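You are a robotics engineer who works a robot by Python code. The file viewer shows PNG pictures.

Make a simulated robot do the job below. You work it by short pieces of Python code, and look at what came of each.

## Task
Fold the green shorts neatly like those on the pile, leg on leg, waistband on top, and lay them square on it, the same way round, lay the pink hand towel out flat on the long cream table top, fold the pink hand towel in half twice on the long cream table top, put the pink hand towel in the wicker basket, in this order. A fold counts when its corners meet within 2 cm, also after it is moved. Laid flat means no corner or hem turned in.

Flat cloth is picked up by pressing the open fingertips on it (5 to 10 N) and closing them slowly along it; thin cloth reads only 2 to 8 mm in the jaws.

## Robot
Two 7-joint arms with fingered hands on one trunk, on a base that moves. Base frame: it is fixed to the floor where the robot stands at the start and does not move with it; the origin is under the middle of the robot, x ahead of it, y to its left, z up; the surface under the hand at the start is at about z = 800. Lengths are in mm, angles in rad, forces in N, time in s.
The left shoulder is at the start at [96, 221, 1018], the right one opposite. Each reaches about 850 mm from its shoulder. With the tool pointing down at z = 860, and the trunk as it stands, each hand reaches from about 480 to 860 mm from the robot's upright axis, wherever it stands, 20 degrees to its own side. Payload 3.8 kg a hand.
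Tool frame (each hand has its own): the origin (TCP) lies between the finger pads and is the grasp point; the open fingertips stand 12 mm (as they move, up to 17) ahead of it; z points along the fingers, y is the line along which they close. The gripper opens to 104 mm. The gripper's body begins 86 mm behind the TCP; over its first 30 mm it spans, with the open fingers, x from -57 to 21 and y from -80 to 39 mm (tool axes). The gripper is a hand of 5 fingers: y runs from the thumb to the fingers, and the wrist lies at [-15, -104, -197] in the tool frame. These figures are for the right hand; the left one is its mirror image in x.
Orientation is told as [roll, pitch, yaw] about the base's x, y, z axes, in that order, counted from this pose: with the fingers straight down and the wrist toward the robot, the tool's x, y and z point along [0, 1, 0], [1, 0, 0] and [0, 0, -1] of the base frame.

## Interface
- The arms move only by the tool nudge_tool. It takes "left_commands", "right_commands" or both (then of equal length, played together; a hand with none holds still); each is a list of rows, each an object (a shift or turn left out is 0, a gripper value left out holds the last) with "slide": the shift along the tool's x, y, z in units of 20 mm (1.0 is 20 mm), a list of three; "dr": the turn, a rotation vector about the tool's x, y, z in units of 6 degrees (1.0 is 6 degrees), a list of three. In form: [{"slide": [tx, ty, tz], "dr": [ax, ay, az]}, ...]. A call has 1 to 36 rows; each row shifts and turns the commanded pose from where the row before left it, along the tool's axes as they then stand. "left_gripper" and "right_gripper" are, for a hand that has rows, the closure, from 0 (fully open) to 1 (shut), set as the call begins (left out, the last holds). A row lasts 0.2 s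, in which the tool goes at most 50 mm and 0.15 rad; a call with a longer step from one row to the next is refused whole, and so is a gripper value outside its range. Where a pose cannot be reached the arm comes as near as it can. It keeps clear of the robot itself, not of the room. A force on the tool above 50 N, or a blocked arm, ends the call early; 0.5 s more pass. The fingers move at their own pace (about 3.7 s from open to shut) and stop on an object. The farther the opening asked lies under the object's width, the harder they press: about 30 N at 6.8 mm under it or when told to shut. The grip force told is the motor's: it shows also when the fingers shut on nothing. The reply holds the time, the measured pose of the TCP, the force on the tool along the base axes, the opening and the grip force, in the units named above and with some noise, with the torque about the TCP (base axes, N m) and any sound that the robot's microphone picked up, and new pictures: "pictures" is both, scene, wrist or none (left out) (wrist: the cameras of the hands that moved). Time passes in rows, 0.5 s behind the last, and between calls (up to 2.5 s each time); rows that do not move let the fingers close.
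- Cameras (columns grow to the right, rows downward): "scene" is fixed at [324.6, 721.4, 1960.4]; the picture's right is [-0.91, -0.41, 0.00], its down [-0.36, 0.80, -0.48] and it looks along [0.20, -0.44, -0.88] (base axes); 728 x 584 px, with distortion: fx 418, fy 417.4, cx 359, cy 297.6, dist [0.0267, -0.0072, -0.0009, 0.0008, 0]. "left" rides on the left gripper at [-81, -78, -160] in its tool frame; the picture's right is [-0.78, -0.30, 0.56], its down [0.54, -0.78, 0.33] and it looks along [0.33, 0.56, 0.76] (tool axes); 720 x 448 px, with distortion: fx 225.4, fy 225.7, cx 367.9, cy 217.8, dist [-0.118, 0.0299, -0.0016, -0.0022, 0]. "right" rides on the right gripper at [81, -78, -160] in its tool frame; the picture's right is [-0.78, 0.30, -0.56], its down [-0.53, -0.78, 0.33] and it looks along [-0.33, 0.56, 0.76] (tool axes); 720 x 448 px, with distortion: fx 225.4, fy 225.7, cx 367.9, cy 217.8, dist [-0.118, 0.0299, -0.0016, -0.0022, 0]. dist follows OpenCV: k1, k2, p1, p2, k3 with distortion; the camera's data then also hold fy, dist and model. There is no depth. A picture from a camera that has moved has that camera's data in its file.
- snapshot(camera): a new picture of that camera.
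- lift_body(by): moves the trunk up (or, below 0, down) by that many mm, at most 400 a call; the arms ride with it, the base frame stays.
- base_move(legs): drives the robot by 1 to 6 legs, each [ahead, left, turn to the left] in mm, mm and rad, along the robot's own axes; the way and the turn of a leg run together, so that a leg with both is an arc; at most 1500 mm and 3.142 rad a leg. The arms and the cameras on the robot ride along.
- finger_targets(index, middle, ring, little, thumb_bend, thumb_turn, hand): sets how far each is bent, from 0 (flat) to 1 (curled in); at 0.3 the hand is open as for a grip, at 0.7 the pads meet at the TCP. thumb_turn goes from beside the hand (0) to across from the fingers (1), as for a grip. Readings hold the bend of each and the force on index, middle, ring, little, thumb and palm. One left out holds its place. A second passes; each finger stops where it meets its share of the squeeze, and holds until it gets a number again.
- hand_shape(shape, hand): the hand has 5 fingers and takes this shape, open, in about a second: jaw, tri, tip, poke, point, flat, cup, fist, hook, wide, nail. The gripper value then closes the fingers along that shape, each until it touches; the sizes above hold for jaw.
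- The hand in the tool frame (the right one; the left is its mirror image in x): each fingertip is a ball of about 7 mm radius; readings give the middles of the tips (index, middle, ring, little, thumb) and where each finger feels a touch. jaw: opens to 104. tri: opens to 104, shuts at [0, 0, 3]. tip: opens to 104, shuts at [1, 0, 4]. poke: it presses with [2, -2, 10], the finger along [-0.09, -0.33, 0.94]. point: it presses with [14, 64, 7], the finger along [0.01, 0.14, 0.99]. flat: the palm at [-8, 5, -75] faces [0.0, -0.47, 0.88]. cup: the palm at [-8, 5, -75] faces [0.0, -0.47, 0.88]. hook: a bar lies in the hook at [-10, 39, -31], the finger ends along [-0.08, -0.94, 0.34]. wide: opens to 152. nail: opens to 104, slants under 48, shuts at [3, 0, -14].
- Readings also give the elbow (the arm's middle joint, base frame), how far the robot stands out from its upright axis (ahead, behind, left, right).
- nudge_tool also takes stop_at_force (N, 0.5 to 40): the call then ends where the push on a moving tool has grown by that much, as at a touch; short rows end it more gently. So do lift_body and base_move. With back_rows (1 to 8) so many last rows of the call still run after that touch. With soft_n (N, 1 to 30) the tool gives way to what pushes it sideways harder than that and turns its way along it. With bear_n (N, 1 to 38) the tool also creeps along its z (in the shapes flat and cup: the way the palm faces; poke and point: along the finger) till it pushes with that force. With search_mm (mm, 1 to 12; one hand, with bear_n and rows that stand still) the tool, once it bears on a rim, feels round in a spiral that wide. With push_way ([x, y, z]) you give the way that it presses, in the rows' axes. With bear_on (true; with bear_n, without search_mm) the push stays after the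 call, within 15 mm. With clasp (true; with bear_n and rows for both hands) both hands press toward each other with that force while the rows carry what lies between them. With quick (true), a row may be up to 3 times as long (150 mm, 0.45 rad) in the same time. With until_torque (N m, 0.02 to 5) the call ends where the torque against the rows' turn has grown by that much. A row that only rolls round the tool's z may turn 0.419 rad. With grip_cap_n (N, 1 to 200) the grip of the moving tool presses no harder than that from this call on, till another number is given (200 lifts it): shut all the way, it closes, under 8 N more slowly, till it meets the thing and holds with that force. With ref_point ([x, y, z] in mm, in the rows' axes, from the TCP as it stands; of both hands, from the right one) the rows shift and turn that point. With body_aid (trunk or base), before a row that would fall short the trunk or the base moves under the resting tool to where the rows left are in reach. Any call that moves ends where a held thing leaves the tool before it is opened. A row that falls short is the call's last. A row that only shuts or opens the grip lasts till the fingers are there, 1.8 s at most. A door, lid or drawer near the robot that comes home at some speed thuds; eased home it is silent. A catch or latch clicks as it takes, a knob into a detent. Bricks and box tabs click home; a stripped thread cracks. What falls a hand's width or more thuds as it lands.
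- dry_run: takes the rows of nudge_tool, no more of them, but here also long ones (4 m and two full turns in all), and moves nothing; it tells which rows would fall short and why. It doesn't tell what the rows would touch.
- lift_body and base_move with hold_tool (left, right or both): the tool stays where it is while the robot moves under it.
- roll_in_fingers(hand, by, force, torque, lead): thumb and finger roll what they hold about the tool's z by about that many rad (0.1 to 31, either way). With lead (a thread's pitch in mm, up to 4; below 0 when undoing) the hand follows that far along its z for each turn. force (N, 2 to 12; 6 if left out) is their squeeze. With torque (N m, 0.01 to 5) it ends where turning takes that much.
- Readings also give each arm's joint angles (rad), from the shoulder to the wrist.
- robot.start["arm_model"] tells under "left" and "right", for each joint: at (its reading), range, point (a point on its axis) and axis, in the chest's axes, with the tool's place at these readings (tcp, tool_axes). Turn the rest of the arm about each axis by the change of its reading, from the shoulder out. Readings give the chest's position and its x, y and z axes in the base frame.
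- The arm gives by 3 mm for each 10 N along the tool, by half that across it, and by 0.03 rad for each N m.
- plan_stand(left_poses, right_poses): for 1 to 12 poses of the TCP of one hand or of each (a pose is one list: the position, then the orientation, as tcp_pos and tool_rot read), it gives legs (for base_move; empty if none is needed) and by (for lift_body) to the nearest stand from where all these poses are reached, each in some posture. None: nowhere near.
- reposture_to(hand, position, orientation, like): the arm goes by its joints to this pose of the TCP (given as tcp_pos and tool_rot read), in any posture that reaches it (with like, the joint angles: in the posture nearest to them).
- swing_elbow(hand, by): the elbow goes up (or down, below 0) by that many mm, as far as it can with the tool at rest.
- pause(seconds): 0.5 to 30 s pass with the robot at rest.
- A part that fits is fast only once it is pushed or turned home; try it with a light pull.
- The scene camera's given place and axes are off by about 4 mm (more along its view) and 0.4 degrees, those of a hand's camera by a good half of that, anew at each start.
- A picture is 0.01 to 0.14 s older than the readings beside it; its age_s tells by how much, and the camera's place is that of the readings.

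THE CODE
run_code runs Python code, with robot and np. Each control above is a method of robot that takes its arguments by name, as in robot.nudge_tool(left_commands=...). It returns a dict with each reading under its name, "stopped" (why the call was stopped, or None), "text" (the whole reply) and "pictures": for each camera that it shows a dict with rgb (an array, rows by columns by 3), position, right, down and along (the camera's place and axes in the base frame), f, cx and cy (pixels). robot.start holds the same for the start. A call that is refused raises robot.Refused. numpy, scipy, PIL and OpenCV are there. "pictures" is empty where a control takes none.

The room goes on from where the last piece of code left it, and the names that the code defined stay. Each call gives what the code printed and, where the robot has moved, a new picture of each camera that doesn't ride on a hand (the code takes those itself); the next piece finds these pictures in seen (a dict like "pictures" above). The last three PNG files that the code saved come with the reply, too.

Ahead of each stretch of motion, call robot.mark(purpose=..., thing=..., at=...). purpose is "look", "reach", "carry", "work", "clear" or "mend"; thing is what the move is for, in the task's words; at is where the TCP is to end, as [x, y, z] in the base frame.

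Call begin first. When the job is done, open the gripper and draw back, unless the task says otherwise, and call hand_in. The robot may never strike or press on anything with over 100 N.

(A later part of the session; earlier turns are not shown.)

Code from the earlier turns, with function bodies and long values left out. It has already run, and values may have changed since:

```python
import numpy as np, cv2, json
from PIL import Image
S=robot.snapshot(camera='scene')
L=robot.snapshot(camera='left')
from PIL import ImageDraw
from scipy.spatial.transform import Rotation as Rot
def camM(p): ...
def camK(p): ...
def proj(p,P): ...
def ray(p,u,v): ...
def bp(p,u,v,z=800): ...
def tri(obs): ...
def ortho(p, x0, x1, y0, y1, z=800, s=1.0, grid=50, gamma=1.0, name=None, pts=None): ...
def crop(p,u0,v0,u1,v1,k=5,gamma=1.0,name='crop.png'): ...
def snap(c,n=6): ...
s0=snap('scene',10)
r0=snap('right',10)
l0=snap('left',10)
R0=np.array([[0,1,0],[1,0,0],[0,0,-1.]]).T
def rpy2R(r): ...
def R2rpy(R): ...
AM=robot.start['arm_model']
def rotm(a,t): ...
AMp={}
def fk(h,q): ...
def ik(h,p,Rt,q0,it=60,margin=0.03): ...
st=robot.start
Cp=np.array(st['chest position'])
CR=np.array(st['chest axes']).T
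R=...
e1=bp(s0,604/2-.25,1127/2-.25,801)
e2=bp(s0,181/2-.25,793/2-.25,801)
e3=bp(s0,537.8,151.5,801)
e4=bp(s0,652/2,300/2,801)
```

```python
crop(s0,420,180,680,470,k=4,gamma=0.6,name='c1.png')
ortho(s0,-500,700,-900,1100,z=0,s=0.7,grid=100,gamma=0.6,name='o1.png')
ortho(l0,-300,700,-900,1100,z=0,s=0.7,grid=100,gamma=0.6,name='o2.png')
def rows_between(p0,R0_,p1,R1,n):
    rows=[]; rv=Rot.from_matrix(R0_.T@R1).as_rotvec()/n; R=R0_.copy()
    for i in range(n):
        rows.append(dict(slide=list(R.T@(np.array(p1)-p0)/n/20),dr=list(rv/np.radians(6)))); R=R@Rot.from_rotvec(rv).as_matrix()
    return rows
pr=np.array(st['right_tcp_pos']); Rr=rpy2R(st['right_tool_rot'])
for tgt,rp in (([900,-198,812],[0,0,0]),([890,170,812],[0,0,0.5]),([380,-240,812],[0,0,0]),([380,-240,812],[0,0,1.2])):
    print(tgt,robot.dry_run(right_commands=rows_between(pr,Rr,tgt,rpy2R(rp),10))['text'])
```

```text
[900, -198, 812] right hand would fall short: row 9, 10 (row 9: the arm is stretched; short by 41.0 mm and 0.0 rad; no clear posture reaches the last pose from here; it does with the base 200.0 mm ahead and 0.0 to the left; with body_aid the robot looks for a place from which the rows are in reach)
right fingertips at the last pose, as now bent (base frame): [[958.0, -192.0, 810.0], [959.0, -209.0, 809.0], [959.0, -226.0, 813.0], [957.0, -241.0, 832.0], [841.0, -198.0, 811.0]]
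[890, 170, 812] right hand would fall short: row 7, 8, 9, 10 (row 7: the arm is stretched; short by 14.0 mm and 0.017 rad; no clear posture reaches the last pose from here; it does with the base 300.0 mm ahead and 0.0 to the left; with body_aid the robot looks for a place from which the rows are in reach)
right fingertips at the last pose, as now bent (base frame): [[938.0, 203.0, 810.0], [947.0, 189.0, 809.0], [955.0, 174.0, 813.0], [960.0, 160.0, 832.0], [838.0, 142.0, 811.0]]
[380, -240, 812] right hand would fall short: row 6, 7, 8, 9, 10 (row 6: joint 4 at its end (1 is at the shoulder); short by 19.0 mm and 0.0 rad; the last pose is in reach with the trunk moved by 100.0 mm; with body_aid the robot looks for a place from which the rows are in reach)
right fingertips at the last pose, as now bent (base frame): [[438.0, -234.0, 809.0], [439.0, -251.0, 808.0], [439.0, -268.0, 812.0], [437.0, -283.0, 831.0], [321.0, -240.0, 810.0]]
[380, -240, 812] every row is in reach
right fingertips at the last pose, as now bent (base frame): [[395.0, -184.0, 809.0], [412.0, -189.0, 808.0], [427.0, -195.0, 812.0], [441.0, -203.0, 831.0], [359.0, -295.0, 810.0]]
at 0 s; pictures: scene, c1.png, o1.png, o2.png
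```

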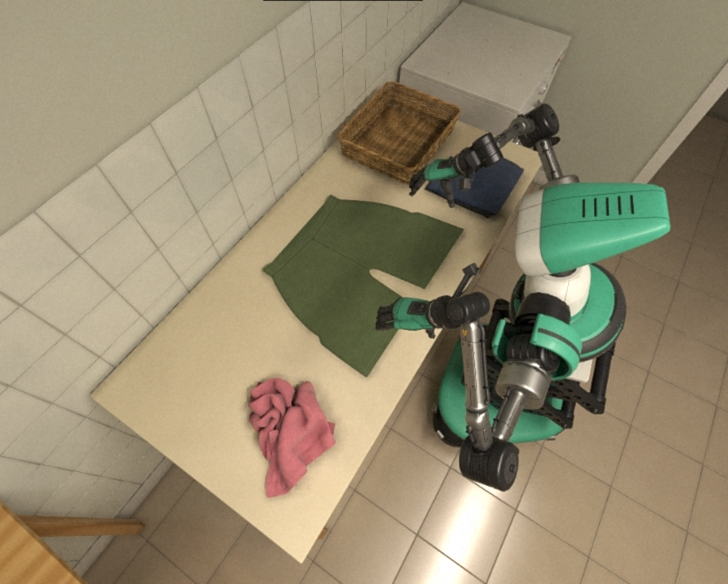

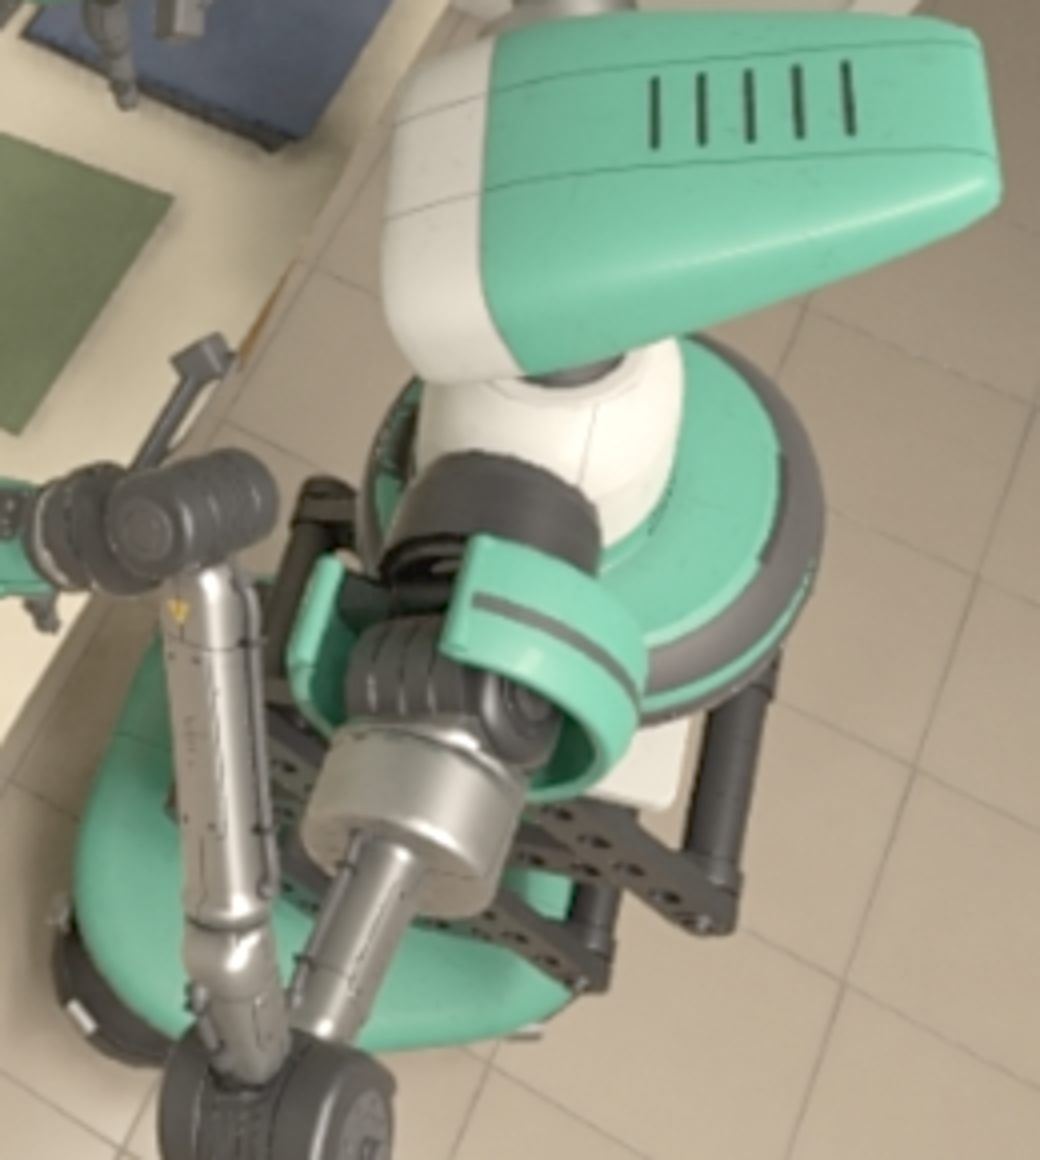

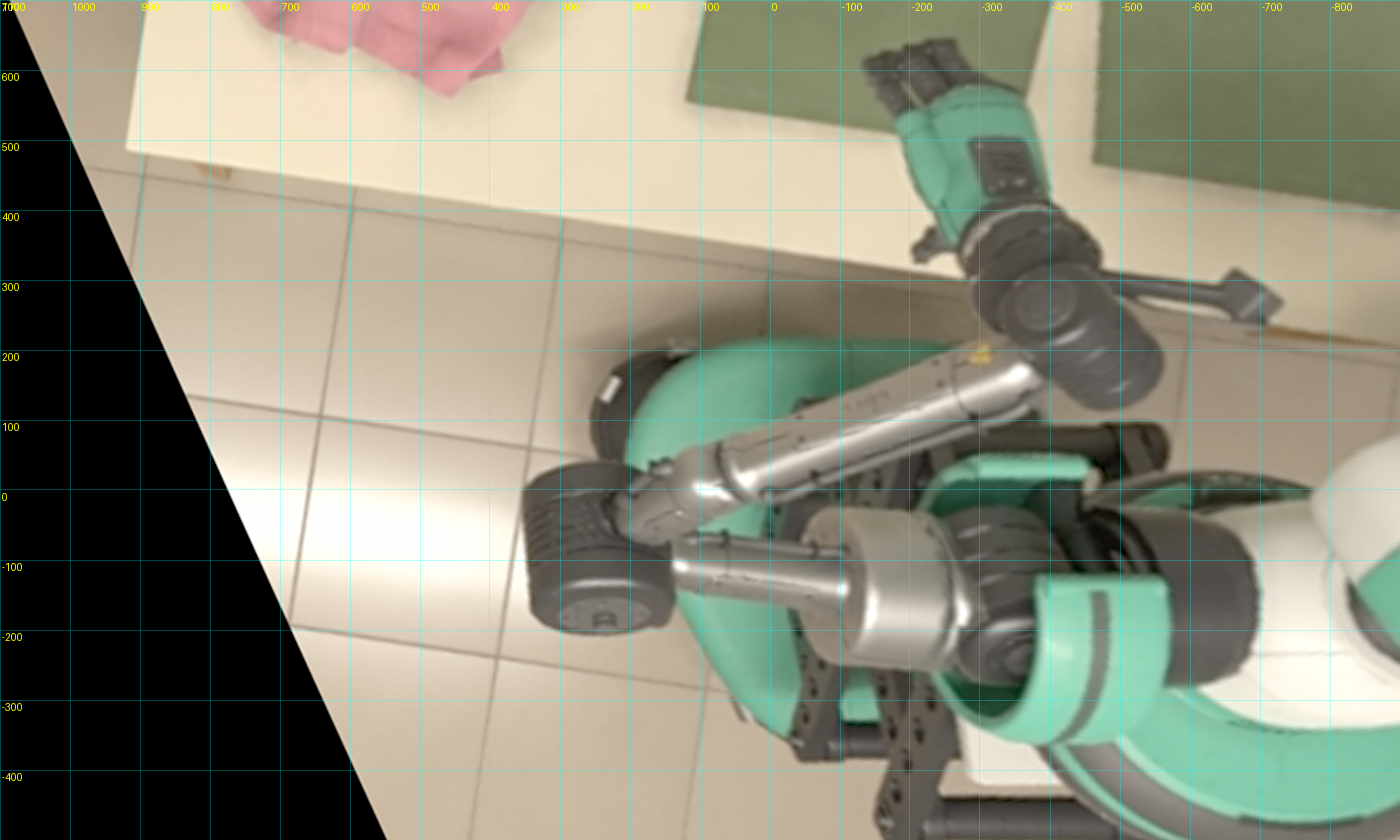

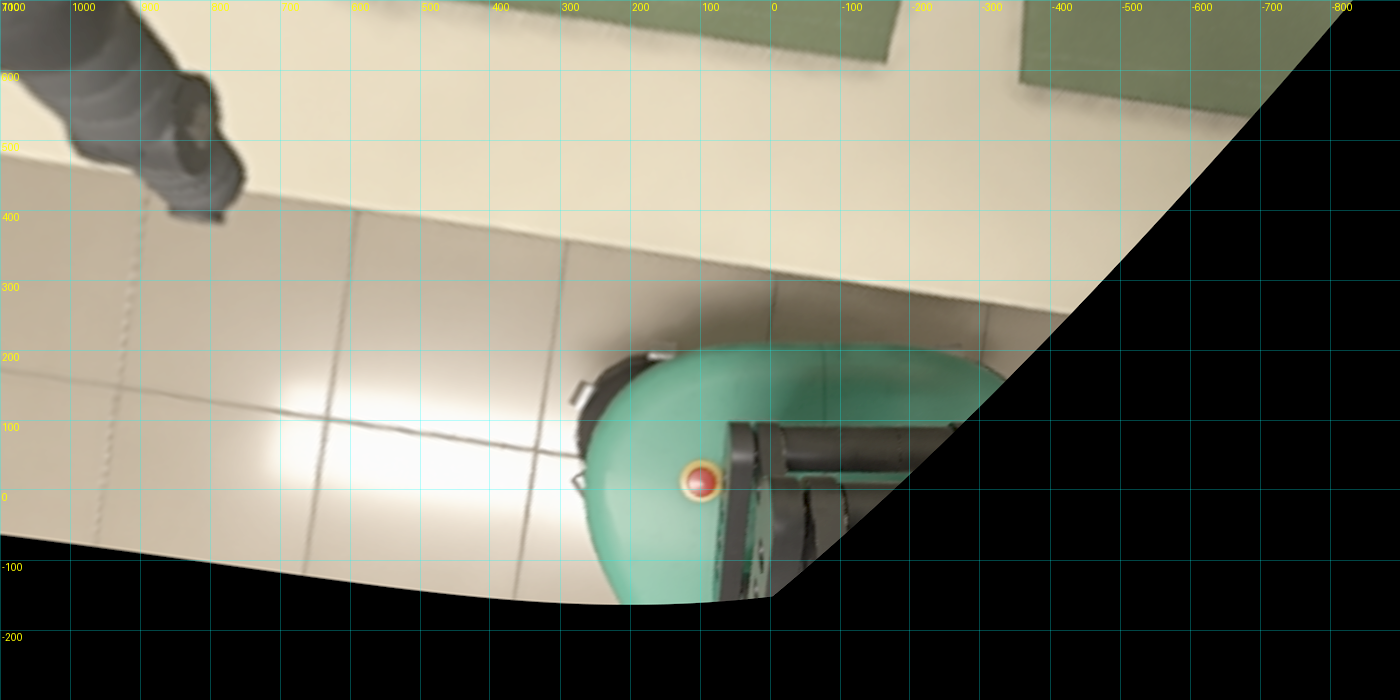

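```python
TA=np.radians(-8.35)
RT=Rot.from_euler('z',TA).as_matrix()   # table frame -> base frame
def t2b(p): return np.asarray(p,float)@RT.T
def b2t(p): return np.asarray(p,float)@RT
def Rz(a): return Rot.from_euler('z',a,degrees=True).as_matrix()
def Ry(a): return Rot.from_euler('y',a,degrees=True).as_matrix()
def Rx(a): return Rot.from_euler('x',a,degrees=True).as_matrix()
def O(yaw,tu=0,tv=0):
    # table-frame tool orientation; tu: fingers lean toward +u, tv: toward +v (deg)
    return Rx(tv)@Ry(-tu)@Rz(yaw)@R0
def tcam(p):
    q=dict(p)
    for k in('position','right','down','along'): q[k]=b2t(p[k])
    return q
def pose(r,h): return b2t(r[h+'_tcp_pos']), RT.T@rpy2R(r[h+'_tool_rot'])
def torows(start,poses):
    p,R=start; rows=[]
    for p1,R1 in poses:
        p1=np.asarray(p1,float)
        rows.append(dict(slide=[float(x) for x in R.T@(p1-p)/20],dr=[float(x) for x in Rot.from_matrix(R.T@R1).as_rotvec()/np.radians(6)])); p,R=p1,R1
    return rows
def stand(r):
    x,y,h=r['robot x, y, heading']; p=b2t([x,y,0]); return p[0],p[1],np.degrees(h-TA)
def virt(poses,sv,r):
    # poses as seen from stand sv, moved to the present stand
    sc=stand(r); M=Rz(sc[2]-sv[2])
    return [(M@(np.asarray(p,float)-[sv[0],sv[1],0])+[sc[0],sc[1],0],M@R) for p,R in poses]
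def dry(r,L=None,R=None,sv=None):
    kw={}
    if L is not None: kw['left_commands']=torows(pose(r,'left'),virt(L,sv,r) if sv else L)
    if R is not None: kw['right_commands']=torows(pose(r,'right'),virt(R,sv,r) if sv else R)
    t=robot.dry_run(**kw)['text']
    return '\n'.join(l for l in t.split('\n') if 'fingertips at' not in l)
cur=robot.start
print(stand(cur))
s0t,l0t,r0t=tcam(s0),tcam(l0),tcam(r0)
def fold1(tu=30,tl=45,n=10,tu1=None):
    Lp=[([425,405,900],O(-90)),([425,405,812],O(-90))]; Rp=[([848,280,900],O(90,tu)),([848,280,812],O(90,tu))]
    for k in range(1,n+1):
        a=np.pi*k/n
        Lp.append(([425,116+289*np.cos(a),815+190*np.sin(a)],O(-90,0,-tl*k/n)))
        Rp.append(([848,116+164*np.cos(a),815+120*np.sin(a)],O(90,tu+((tu1 or tu)-tu)*k/n,-25*k/n)))
    return Lp,Rp
for sv in [(40,30,30),(40,80,30),(40,0,40),(40,100,20),(50,60,25)]:
    for tu in (25,35):
        print(sv,tu,dry(cur,*fold1(tu),sv=sv))
```

```text
(np.float64(0.2242099962867803), np.float64(0.5382656198988396), np.float64(8.57918311805233))
(40, 30, 30) 25 every row is in reach
(40, 30, 30) 35 every row is in reach
(40, 80, 30) 25 every row is in reach
(40, 80, 30) 35 every row is in reach
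(40, 0, 40) 25 every row is in reach
(40, 0, 40) 35 every row is in reach
(40, 100, 20) 25 left hand would fall short: row 10, 11, 12 (row 10: the arm would meet the other arm; short by 78.0 mm and 0.07 rad; another posture of the arm reaches the last pose; with body_aid the robot looks for a place from which the rows are in reach)
right hand would fall short: row 1, 2, 3 (row 1: the arm is stretched; short by 7.0 mm and 0.017 rad; another posture of the arm reaches the last pose; with body_aid the robot looks for a place from which the rows are in reach)
(40, 100, 20) 35 every row is in reach
(50, 60, 25) 25 every row is in reach
(50, 60, 25) 35 every row is in reach
at 0 s; pictures: scene
```

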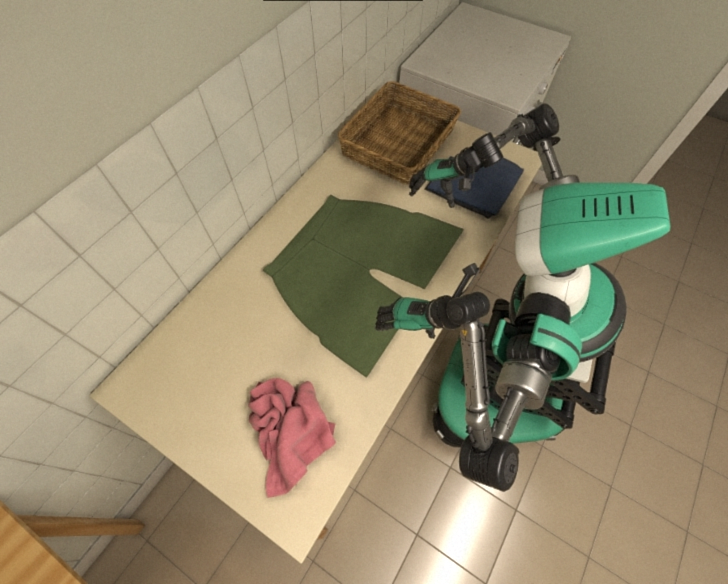

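```python
for sv in [(40,30,35),(40,80,35),(40,60,40),(40,100,40),(40,60,45),(40,110,45),(40,0,45)]:
    for tu in (8,15,22):
        t=dry(cur,*fold1(tu,25,tu1=20),sv=sv)
        print(sv,tu,' | '.join(l[:110] for l in t.split('\n')))
ortho(s0t,350,950,-280,520,z=804,s=1.7,name='o1.png')
ortho(l0t,350,950,-280,520,z=804,s=1.7,name='o2.png')
ortho(r0t,350,950,-280,520,z=804,s=1.7,name='o3.png')
```

```text
(40, 30, 35) 8 right hand would fall short: row 1, 2, 3, 4, 5 (row 1: the arm is stretched; short by 33.0 mm and 0.087 rad; a
(40, 30, 35) 15 right hand would fall short: row 1, 2, 3, 4 (row 1: the arm is stretched; short by 11.0 mm and 0.035 rad; anot
(40, 30, 35) 22 every row is in reach
(40, 80, 35) 8 left hand would fall short: row 9, 10, 11, 12 (row 9: the arm would meet the other arm; short by 16.0 mm and 0 | right hand would fall short: row 1, 2, 3, 4 (row 1: the arm is stretched; short by 14.0 mm and 0.035 rad; anot
(40, 80, 35) 15 left hand would fall short: row 9, 10, 11, 12 (row 9: the arm would meet the other arm; short by 7.0 mm and 0.
(40, 80, 35) 22 left hand would fall short: row 10, 11, 12 (row 10: the arm would meet the other arm; short by 75.0 mm and 0.0
(40, 60, 40) 8 left hand would fall short: row 9, 10, 11, 12 (row 9: the arm would meet the other arm; short by 9.0 mm and 0. | right hand would fall short: row 1 (row 1: the arm is stretched; short by 5.0 mm and 0.017 rad; another postur
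(40, 60, 40) 15 left hand would fall short: row 10, 11, 12 (row 10: the arm would meet the other arm; short by 78.0 mm and 0.0
(40, 60, 40) 22 left hand would fall short: row 10, 11, 12 (row 10: the arm would meet the other arm; short by 71.0 mm and 0.0
(40, 100, 40) 8 left hand would fall short: row 9, 10, 11, 12 (row 9: the arm would meet the other arm; short by 52.0 mm and 0
(40, 100, 40) 15 left hand would fall short: row 9, 10, 11, 12 (row 9: the arm would meet the other arm; short by 42.0 mm and 0
(40, 100, 40) 22 left hand would fall short: row 9, 10, 11, 12 (row 9: the arm would meet the other arm; short by 34.0 mm and 0
(40, 60, 45) 8 left hand would fall short: row 9, 10, 11, 12 (row 9: the arm would meet the other arm; short by 33.0 mm and 0
(40, 60, 45) 15 left hand would fall short: row 9, 10, 11, 12 (row 9: the arm would meet the other arm; short by 16.0 mm and 0
(40, 60, 45) 22 left hand would fall short: row 9, 10, 11, 12 (row 9: the arm would meet the other arm; short by 9.0 mm and 0.
(40, 110, 45) 8 left hand would fall short: row 9, 10, 11, 12 (row 9: the arm would meet the other arm; short by 84.0 mm and 0
(40, 110, 45) 15 left hand would fall short: row 9, 10, 11, 12 (row 9: the arm would meet the other arm; short by 70.0 mm and 0
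(40, 110, 45) 22 left hand would fall short: row 9, 10, 11, 12 (row 9: the arm would meet the other arm; short by 58.0 mm and 0
(40, 0, 45) 8 left hand would fall short: row 11, 12 (row 11: joint 2 at its end (1 is at the shoulder); short by 56.0 mm an | right hand would fall short: row 1, 2, 3 (row 1: the arm is stretched; short by 13.0 mm and 0.017 rad; another
(40, 0, 45) 15 left hand would fall short: row 11, 12 (row 11: joint 2 at its end (1 is at the shoulder); short by 56.0 mm an
(40, 0, 45) 22 left hand would fall short: row 11, 12 (row 11: joint 2 at its end (1 is at the shoulder); short by 56.0 mm an
at 0 s; pictures: scene, o1.png, o2.png, o3.png
```

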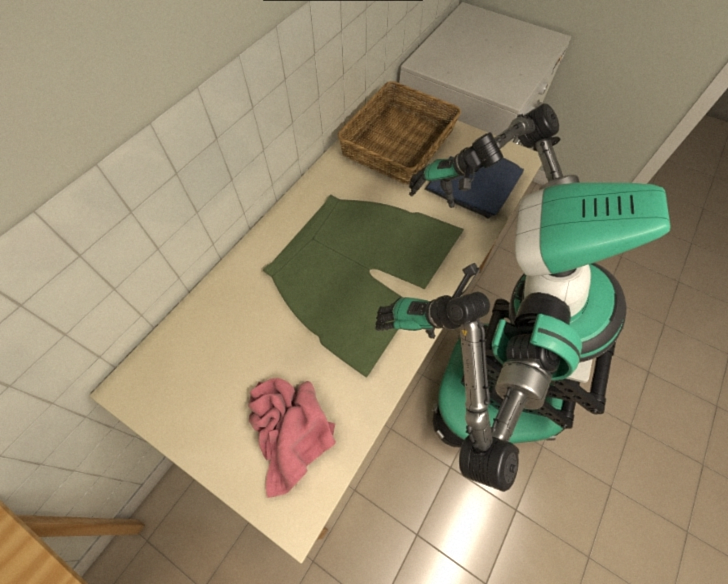

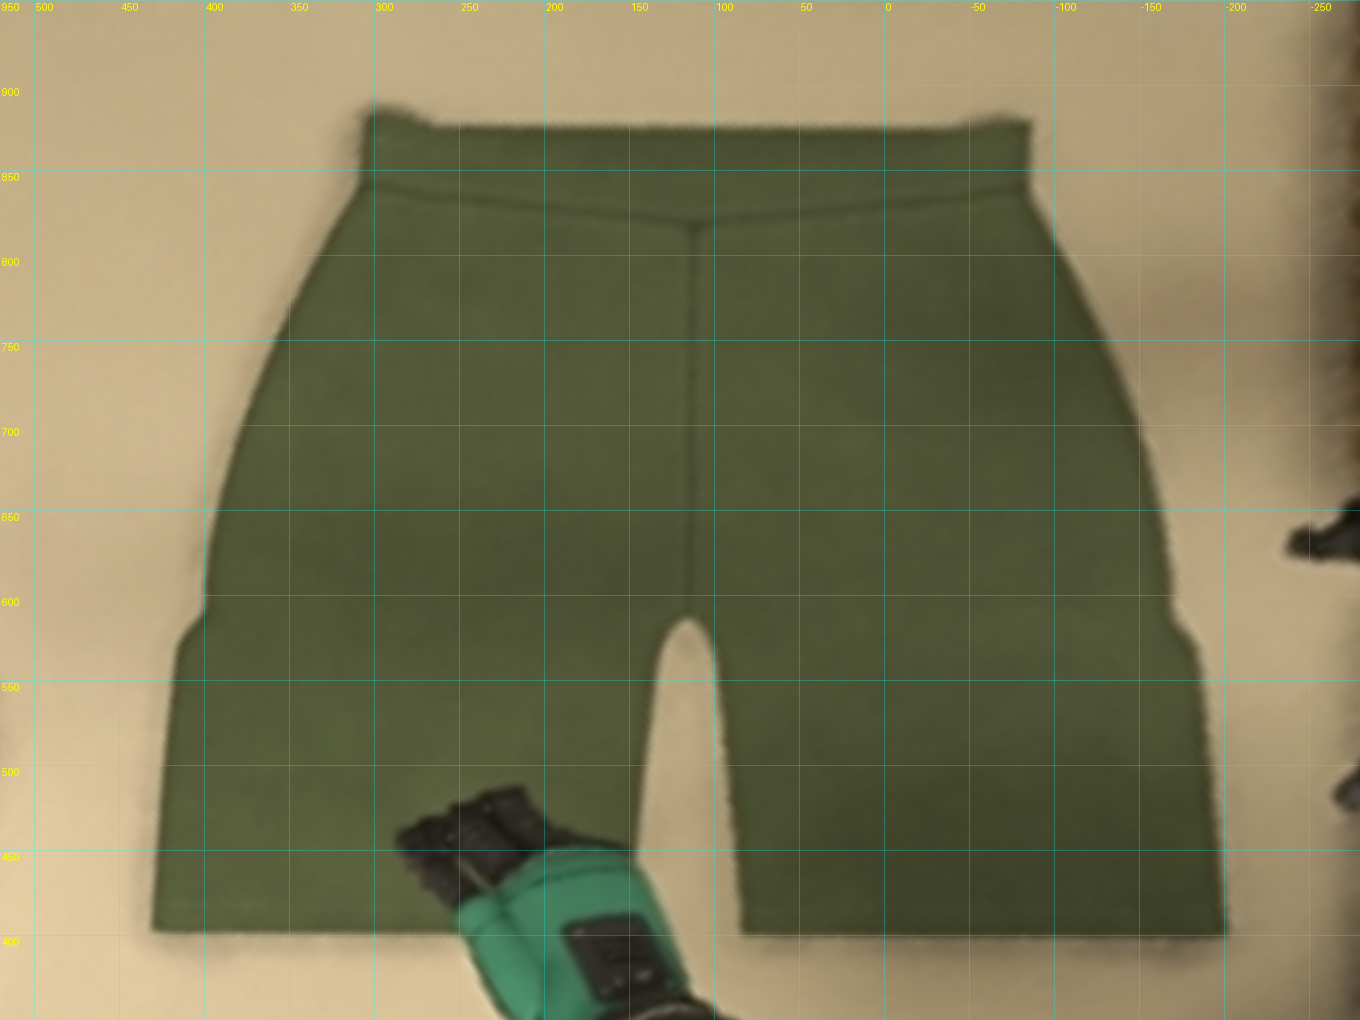

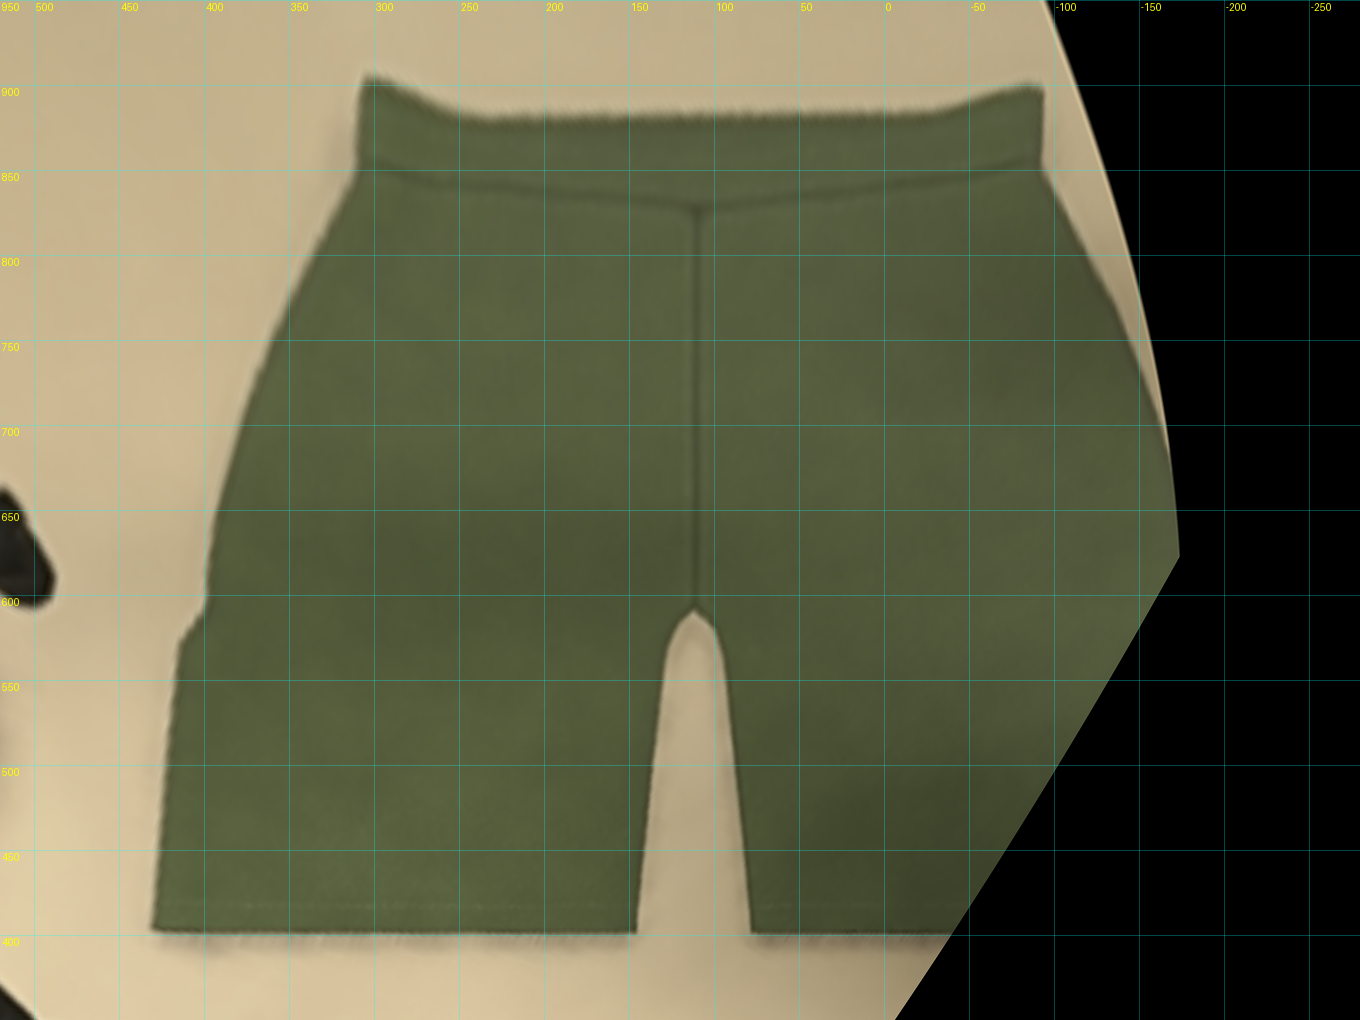

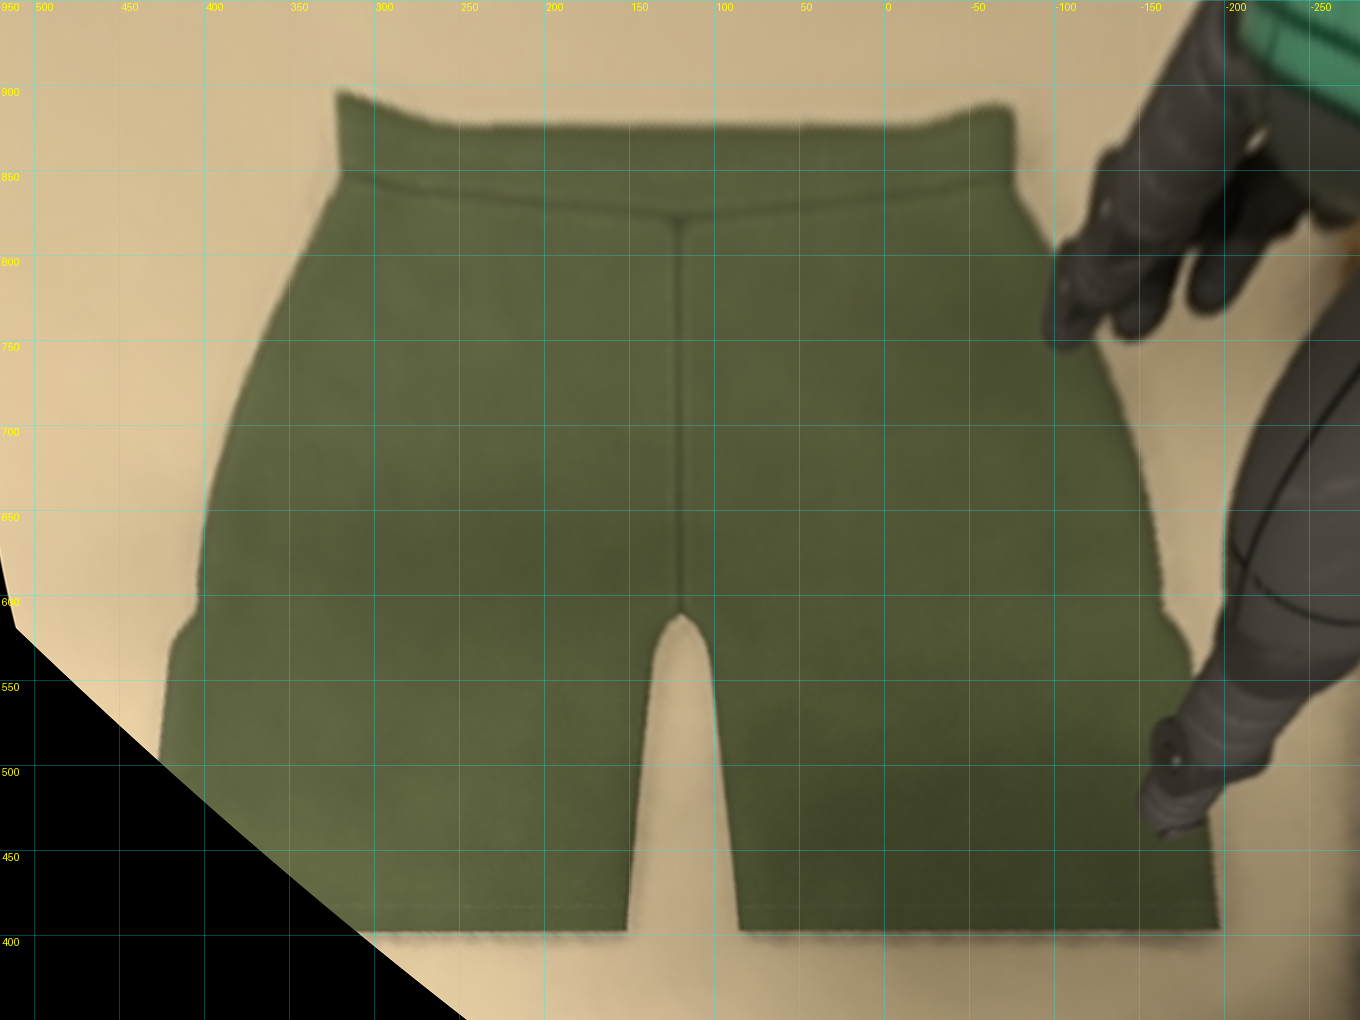

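```python
def show(r,hs=('left','right')):
    print('t',r['time_s'],'stopped',r['stopped'],'stand',np.round(stand(r),1),'chest z',r['chest position'][2])
    for h in hs:
        p,R=pose(r,h)
        print(' ',h,'p',p.round(1),'z',R[:,2].round(2),'y',R[:,1].round(2),'F',b2t(r[h+'_ft_force']).round(1),'w',r[h+'_gripper_width'],'g',r[h+'_finger_force'],'ff',r[h+'_finger forces'],'elb',b2t(r[h+'_elbow']).round(0))
    known=set(robot.start.keys())
    for l in r['text'].split('\n'):
        if l.split(':')[0] not in known: print('  >',l)
def tips(r,h):
    p,R=pose(r,h); return np.array(r[h+'_fingertips'])@R.T+p
def leg(r,sv):
    sc=stand(r); dth=np.radians(sv[2]-sc[2]); d=Rz(-sc[2]-np.degrees(dth)/2)@np.array([sv[0]-sc[0],sv[1]-sc[1],0])
    d/=np.sinc(dth/2/np.pi); return [float(d[0]),float(d[1]),float(dth)]
def mark(purpose,thing,at): robot.mark(purpose=purpose,thing=thing,at=[float(x) for x in t2b(at)])
from scipy.interpolate import PchipInterpolator, CubicSpline
from scipy.spatial.transform import RotationSpline, Slerp
def dense(start,wps,N=400):
    P=np.array([start[0]]+[w[0] for w in wps],float); Rs=Rot.from_matrix([start[1]]+[w[1] for w in wps])
    t=np.arange(len(P)); tt=np.linspace(0,t[-1],N)
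    return PchipInterpolator(t,P)(tt) if len(P)>2 else P[0]+tt[:,None]*(P[1]-P[0]), Slerp(t,Rs)(tt)
def plan(r,L=None,R=None,v=35,w=0.12,nmin=2,ease=True):
    # waypoint lists (equal length if both) -> row poses, played together
    D={}
    for h,W in(('left',L),('right',R)):
        if W is not None: D[h]=dense(pose(r,h),W)
    ds=0
    for P,Rs in D.values():
        ds=np.maximum(ds,np.maximum(np.linalg.norm(np.diff(P,axis=0),axis=1)/v,(Rs[:-1].inv()*Rs[1:]).magnitude()/w))
    s=np.r_[0,np.cumsum(ds+1e-9)]
    n=max(nmin,int(np.ceil(s[-1]+(2 if ease else 0))))
    wts=np.ones(n)
    if ease and n>=4: wts[[0,-1]]=0.33; wts[[1,-2]]=0.67
    sk=np.cumsum(wts)/wts.sum()*s[-1]
    idx=np.interp(sk,s,np.arange(len(s)))
    out={}
    for h,(P,Rs) in D.items():
        sl=Slerp(np.arange(len(s)),Rs); idx=np.clip(idx,0,len(s)-1)
        out[h]=[(np.array([np.interp(i,np.arange(len(s)),P[:,k]) for k in range(3)]),sl(i).as_matrix()) for i in idx]
    return out
def go(L=None,R=None,v=35,w=0.12,lg=None,rg=None,still=0,nmin=2,ease=True,check=True,quiet=False,**kw):
    global cur
    pl=plan(cur,L,R,v,w,nmin,ease)
    n=len(next(iter(pl.values())))
    if n+still>36: raise Exception('too many rows %d'%n)
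    a={h+'_commands':torows(pose(cur,h),pl[h])+[{}]*still for h in pl}
    if check:
        t=robot.dry_run(**a)['text']
        if 'fall short' in t: raise Exception(t)
    if lg is not None: a['left_gripper']=lg
    if rg is not None: a['right_gripper']=rg
    cur=robot.nudge_tool(**a,**kw)
    if not quiet: show(cur,list(pl))
    return cur
sv=(45,20,33)
print(dry(cur,*fold1(25,25,tu1=22),sv=sv), leg(cur,sv))
mark('reach','green shorts',[425,397,880])
cur=robot.base_move(legs=[leg(cur,sv)]); show(cur)
print(dry(cur,*fold1(25,25,tu1=22)))
```

```text
every row is in reach [49.1392511508876, 2.319511140601674, 0.4262236606166023]
t 1.5 stopped None stand [43.4 14.6 32.8] chest z 1029.8
  left p [ 210.3  486.4 1082.3] z [ 0.   -0.01 -1.  ] y [ 0.84  0.54 -0.  ] F [0.1 0.3 0. ] w 103.7 g 0.0 ff [0.0, 0.1, 0.1, 0.0, 0.0, 0.0] elb [-118.  520. 1060.]
  right p [ 503.6  186.8 1058.6] z [ 0. -0. -1.] y [0.84 0.55 0.  ] F [-0.   0.7 -0.2] w 103.7 g 0.0 ff [0.0, 0.0, 0.0, 0.0, 0.1, 0.0] elb [ 503. -181. 1138.]
every row is in reach
at 2 s; pictures: scene
```

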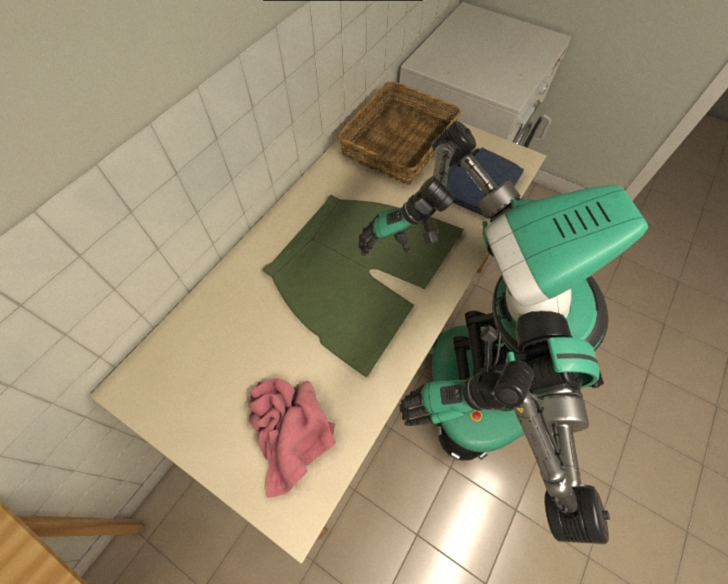

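```python
mark('reach','green shorts',[420,397,840])
go(L=[([400,410,940],O(-70)),([420,397,845],O(-90))],R=[([790,262,940],O(80,20)),([840,272,860],O(90,25))],lg=0.6,rg=0.6,v=40,w=0.135)
for h in('left','right'): print(h,cur[h+'_fingertips'],'\n',tips(cur,h).round(1),cur[h+'_joint angles'])
def look(c,n=4): return tcam(snap(c,n))
def save(p,name,k=2,gamma=1.0):
    im=(255*(p['rgb']/255.)**gamma).astype(np.uint8)
    Image.fromarray(im).resize((int(im.shape[1]*k),int(im.shape[0]*k)),Image.BICUBIC).save(name)
l1=look('left'); r1=look('right'); s1=look('scene')
save(l1,'l.png'); save(r1,'r.png')
ortho(s1,250,700,-720,-220,z=812,s=2,gamma=0.5,name='o1.png')
```

```text
t 6.3 stopped None stand [43.4 14.6 32.8] chest z 1030.0
  left p [419.7 395.7 846.2] z [ 0.  0. -1.] y [ 0. -1. -0.] F [ 0.2 -0.3  0.1] w 41.7 g 0.2 ff [0.1, 0.0, 0.0, 0.0, 0.0, 0.0] elb [ 107.  531. 1019.]
  right p [839.9 270.4 861.2] z [ 0.42  0.   -0.91] y [-0.  1.  0.] F [-0.   0.2 -0.2] w 41.0 g 0.1 ff [0.0, 0.0, 0.1, 0.0, 0.0, 0.0] elb [ 533.  -61. 1020.]
  > left joints allow a turn about the tool's z of: [1.745, -4.363]
  > right joints allow a turn about the tool's z of: [2.269, -0.175]
left [[-5.8, 27.1, 4.2], [11.0, 27.4, 3.7], [27.2, 27.6, -0.1], [42.8, 31.2, -11.3], [-0.1, -28.6, 2.6]] 
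 [[414.  368.6 841.9]
 [430.8 368.4 842.4]
 [446.9 368.2 846.2]
 [462.5 364.6 857.5]
 [419.5 424.4 843.7]] [1.868, 0.738, -1.485, 1.501, 2.189, -1.52, -1.372]
right [[6.0, 27.7, 3.9], [-11.3, 26.7, 3.5], [-26.7, 29.3, 0.1], [-43.2, 30.3, -12.4], [-0.3, -29.3, 2.5]] 
 [[836.1 298.2 855.2]
 [851.6 297.1 862.9]
 [864.1 299.7 872.5]
 [873.8 300.7 890.8]
 [841.3 241.1 859. ]] [1.869, 0.49, -1.433, 0.773, 1.655, -0.915, -0.923]
at 6 s; pictures: scene, l.png, r.png, o1.png
```

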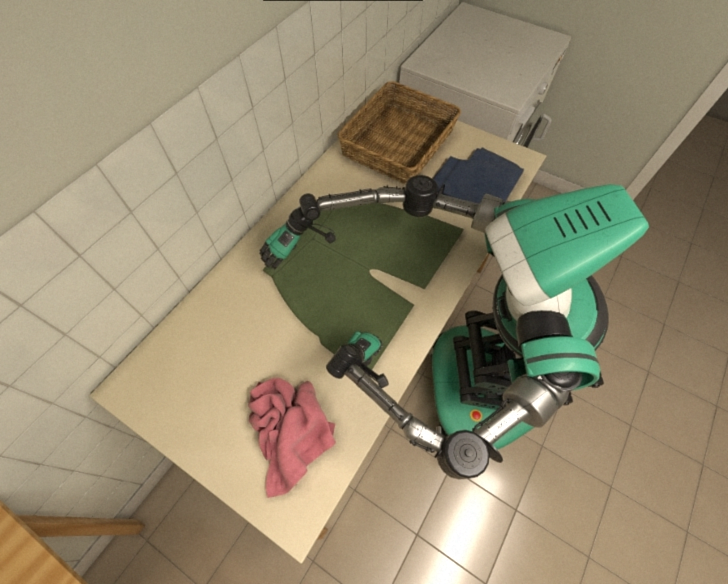

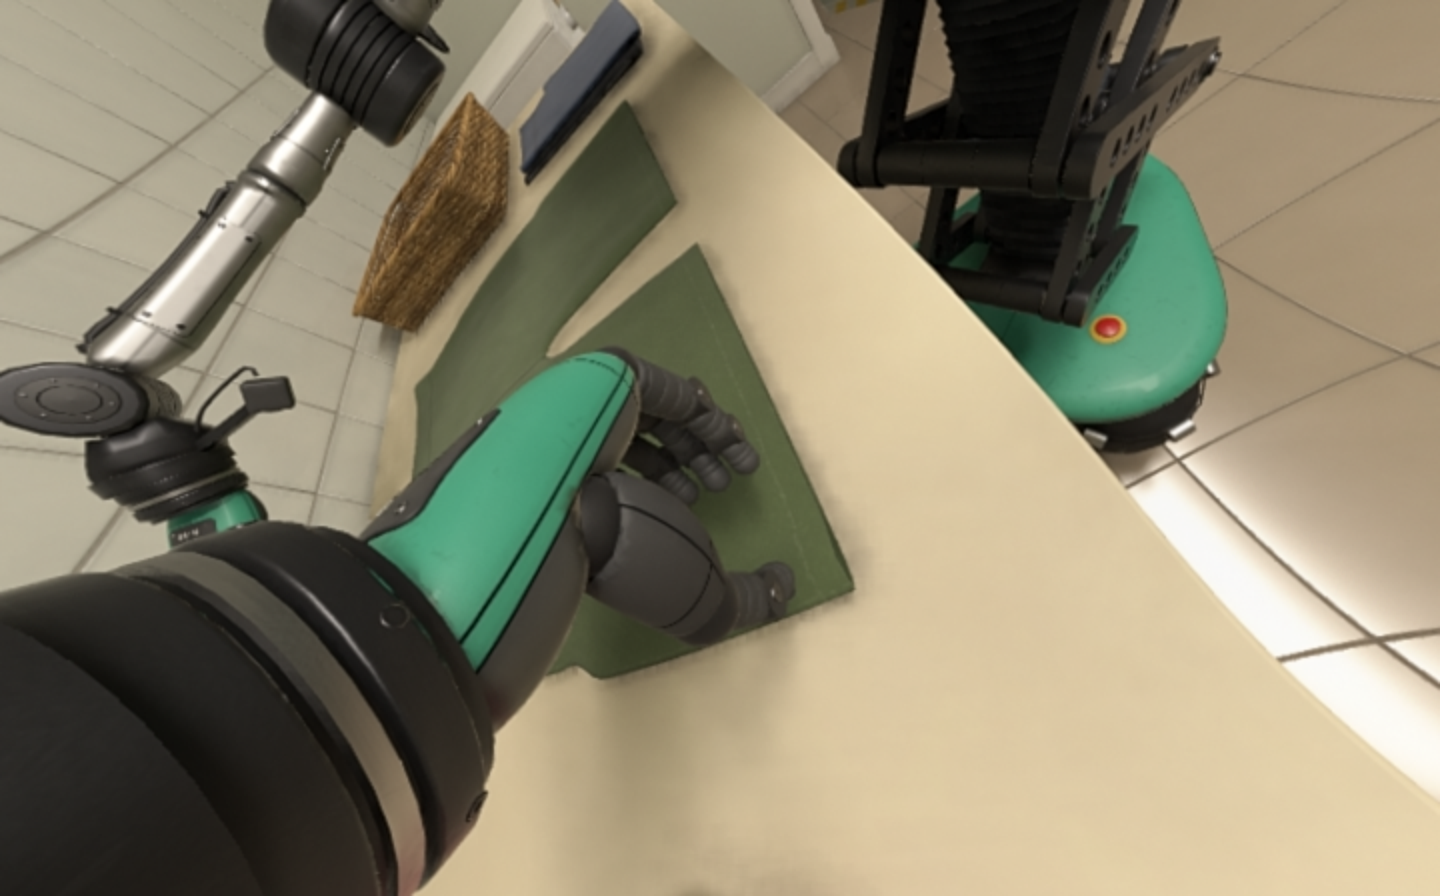

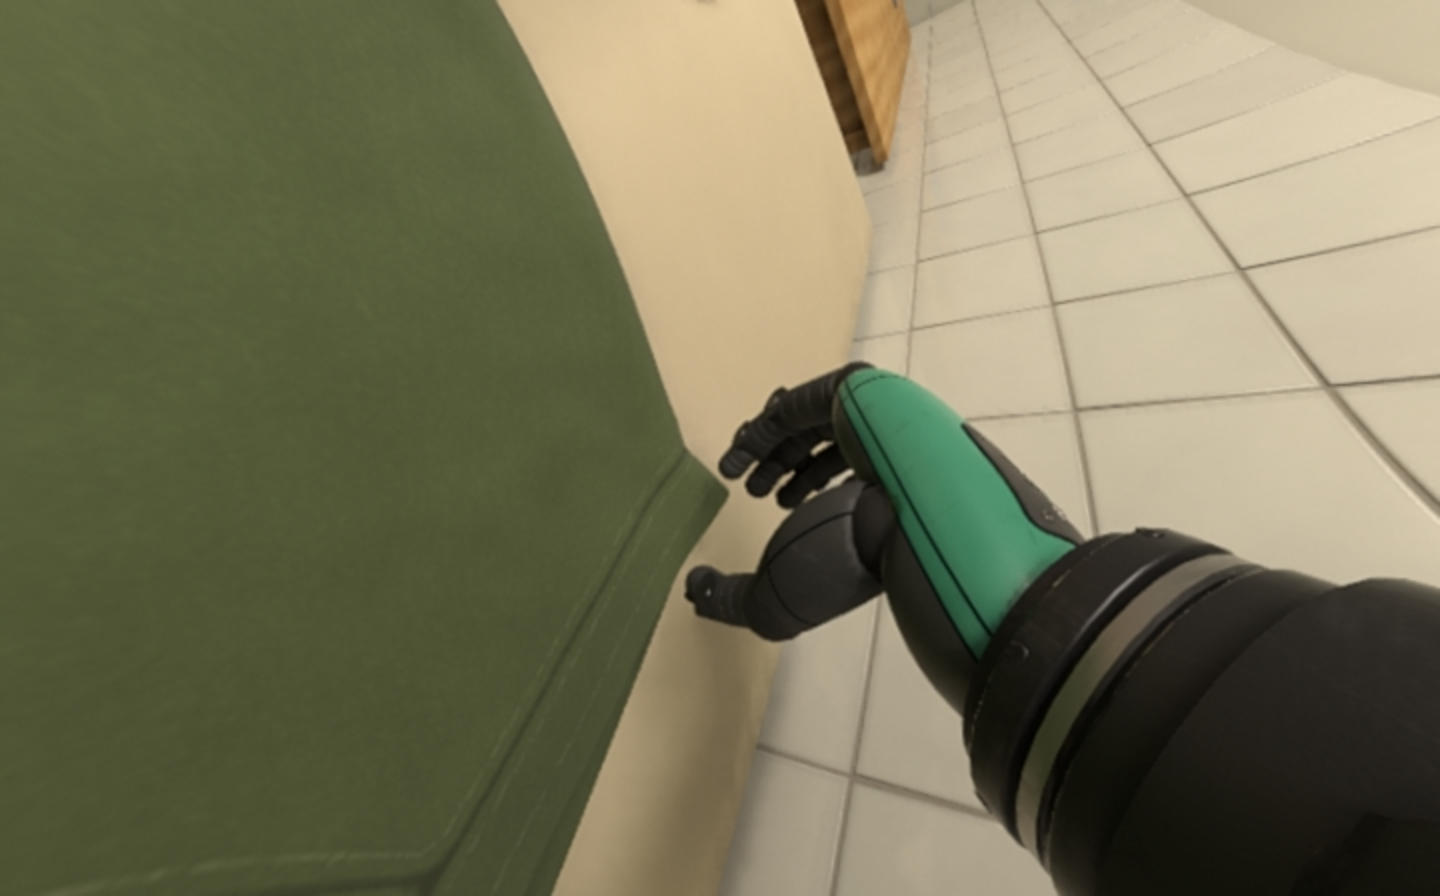

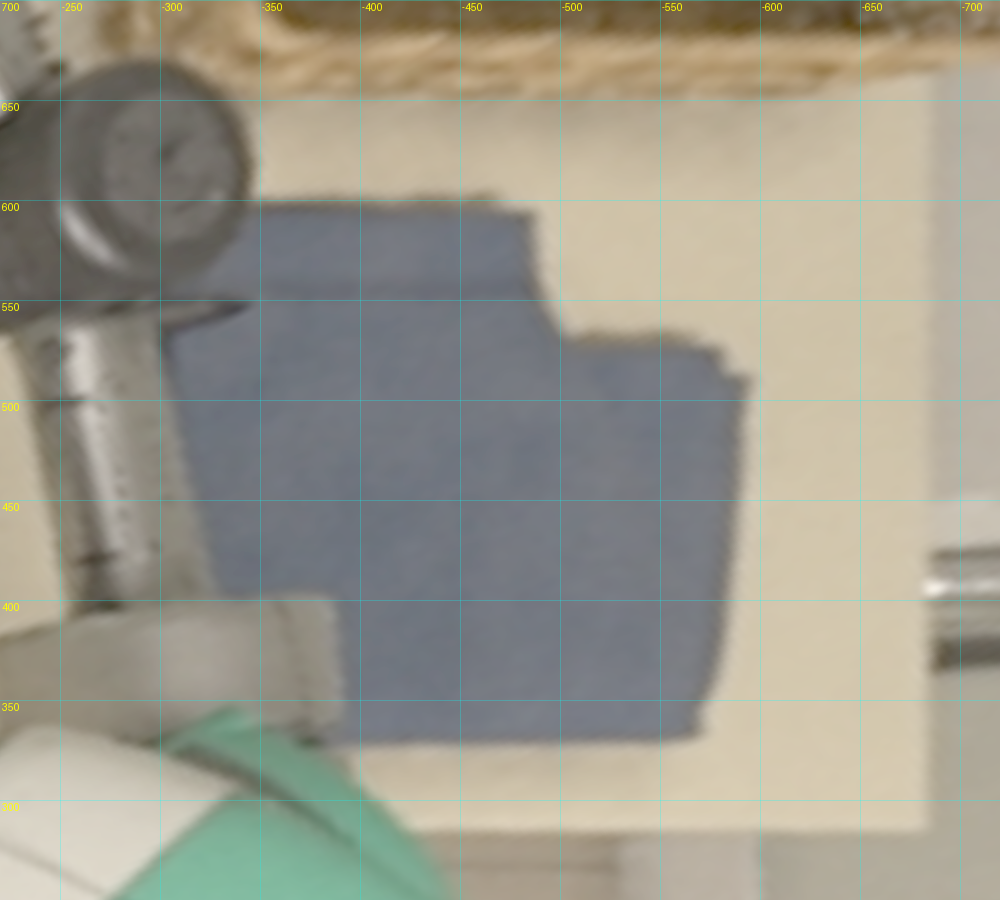

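```python
def h2(u,v,k=2): return ((u+.5)/k-.5,(v+.5)/k-.5)
print('hem corner',bp(l1,*h2(855,590),z=804).round(1), tri([(l1,*h2(855,590)),(l0t,*h2(819,541)),(s0t,*h2(734,754))]))
print('waist corner',tri([(r1,*h2(729,494)),(l0t,*h2(799,195)),(r0t,*h2(549,129)),(s0t,*h2(526,539))]))
print('waist seam end',tri([(r1,*h2(686,448)),(l0t,*h2(804,214)),(r0t,*h2(526,142))]))
print('centre seam',tri([(r1,*h2(438,870)),(l0t,*h2(944,143)),(r0t,*h2(633,264))]))
for p,h in((l1,'left'),(r1,'right')): print(proj(p,tips(cur,h))*2)
l1=look('left',10)
crop(l1,245,0,345,105,k=9,gamma=0.5,name='c1.png')
crop(r1,280,180,420,340,k=6,gamma=0.7,name='c2.png')
```

```text
hem corner [399.4 435.7 804. ] (array([401.66470729, 431.1715679 , 800.91166246]), [np.float64(3.965749468980706), np.float64(1.5355975530598367), np.float64(3.2684827889772294)])
waist corner (array([871.81807468, 305.99871691, 825.61025286]), [np.float64(2.938651337957622), np.float64(3.846039696119745), np.float64(0.9777605854760815), np.float64(3.929908498128053)])
waist seam end (array([833.74427426, 307.74033613, 821.18510239]), [np.float64(2.04353761052302), np.float64(0.5414790548628408), np.float64(2.5375691021439972)])
centre seam (array([820.80407438, 118.80711744, 805.36463666]), [np.float64(7.729960128291059), np.float64(9.895484891806193), np.float64(3.81095057579881)])
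[[736.82170301 460.02086481]
 [708.52281119 477.50512447]
 [678.24031289 491.97253913]
 [637.61622139 495.88956883]
 [764.75201442 578.42181682]]
[[733.35295918 463.38582706]
 [761.48058289 483.56849568]
 [791.03182684 493.0753164 ]
 [833.4124954  501.81026699]
 [704.99895273 585.49684565]]
at 6 s; pictures: c1.png, c2.png
```

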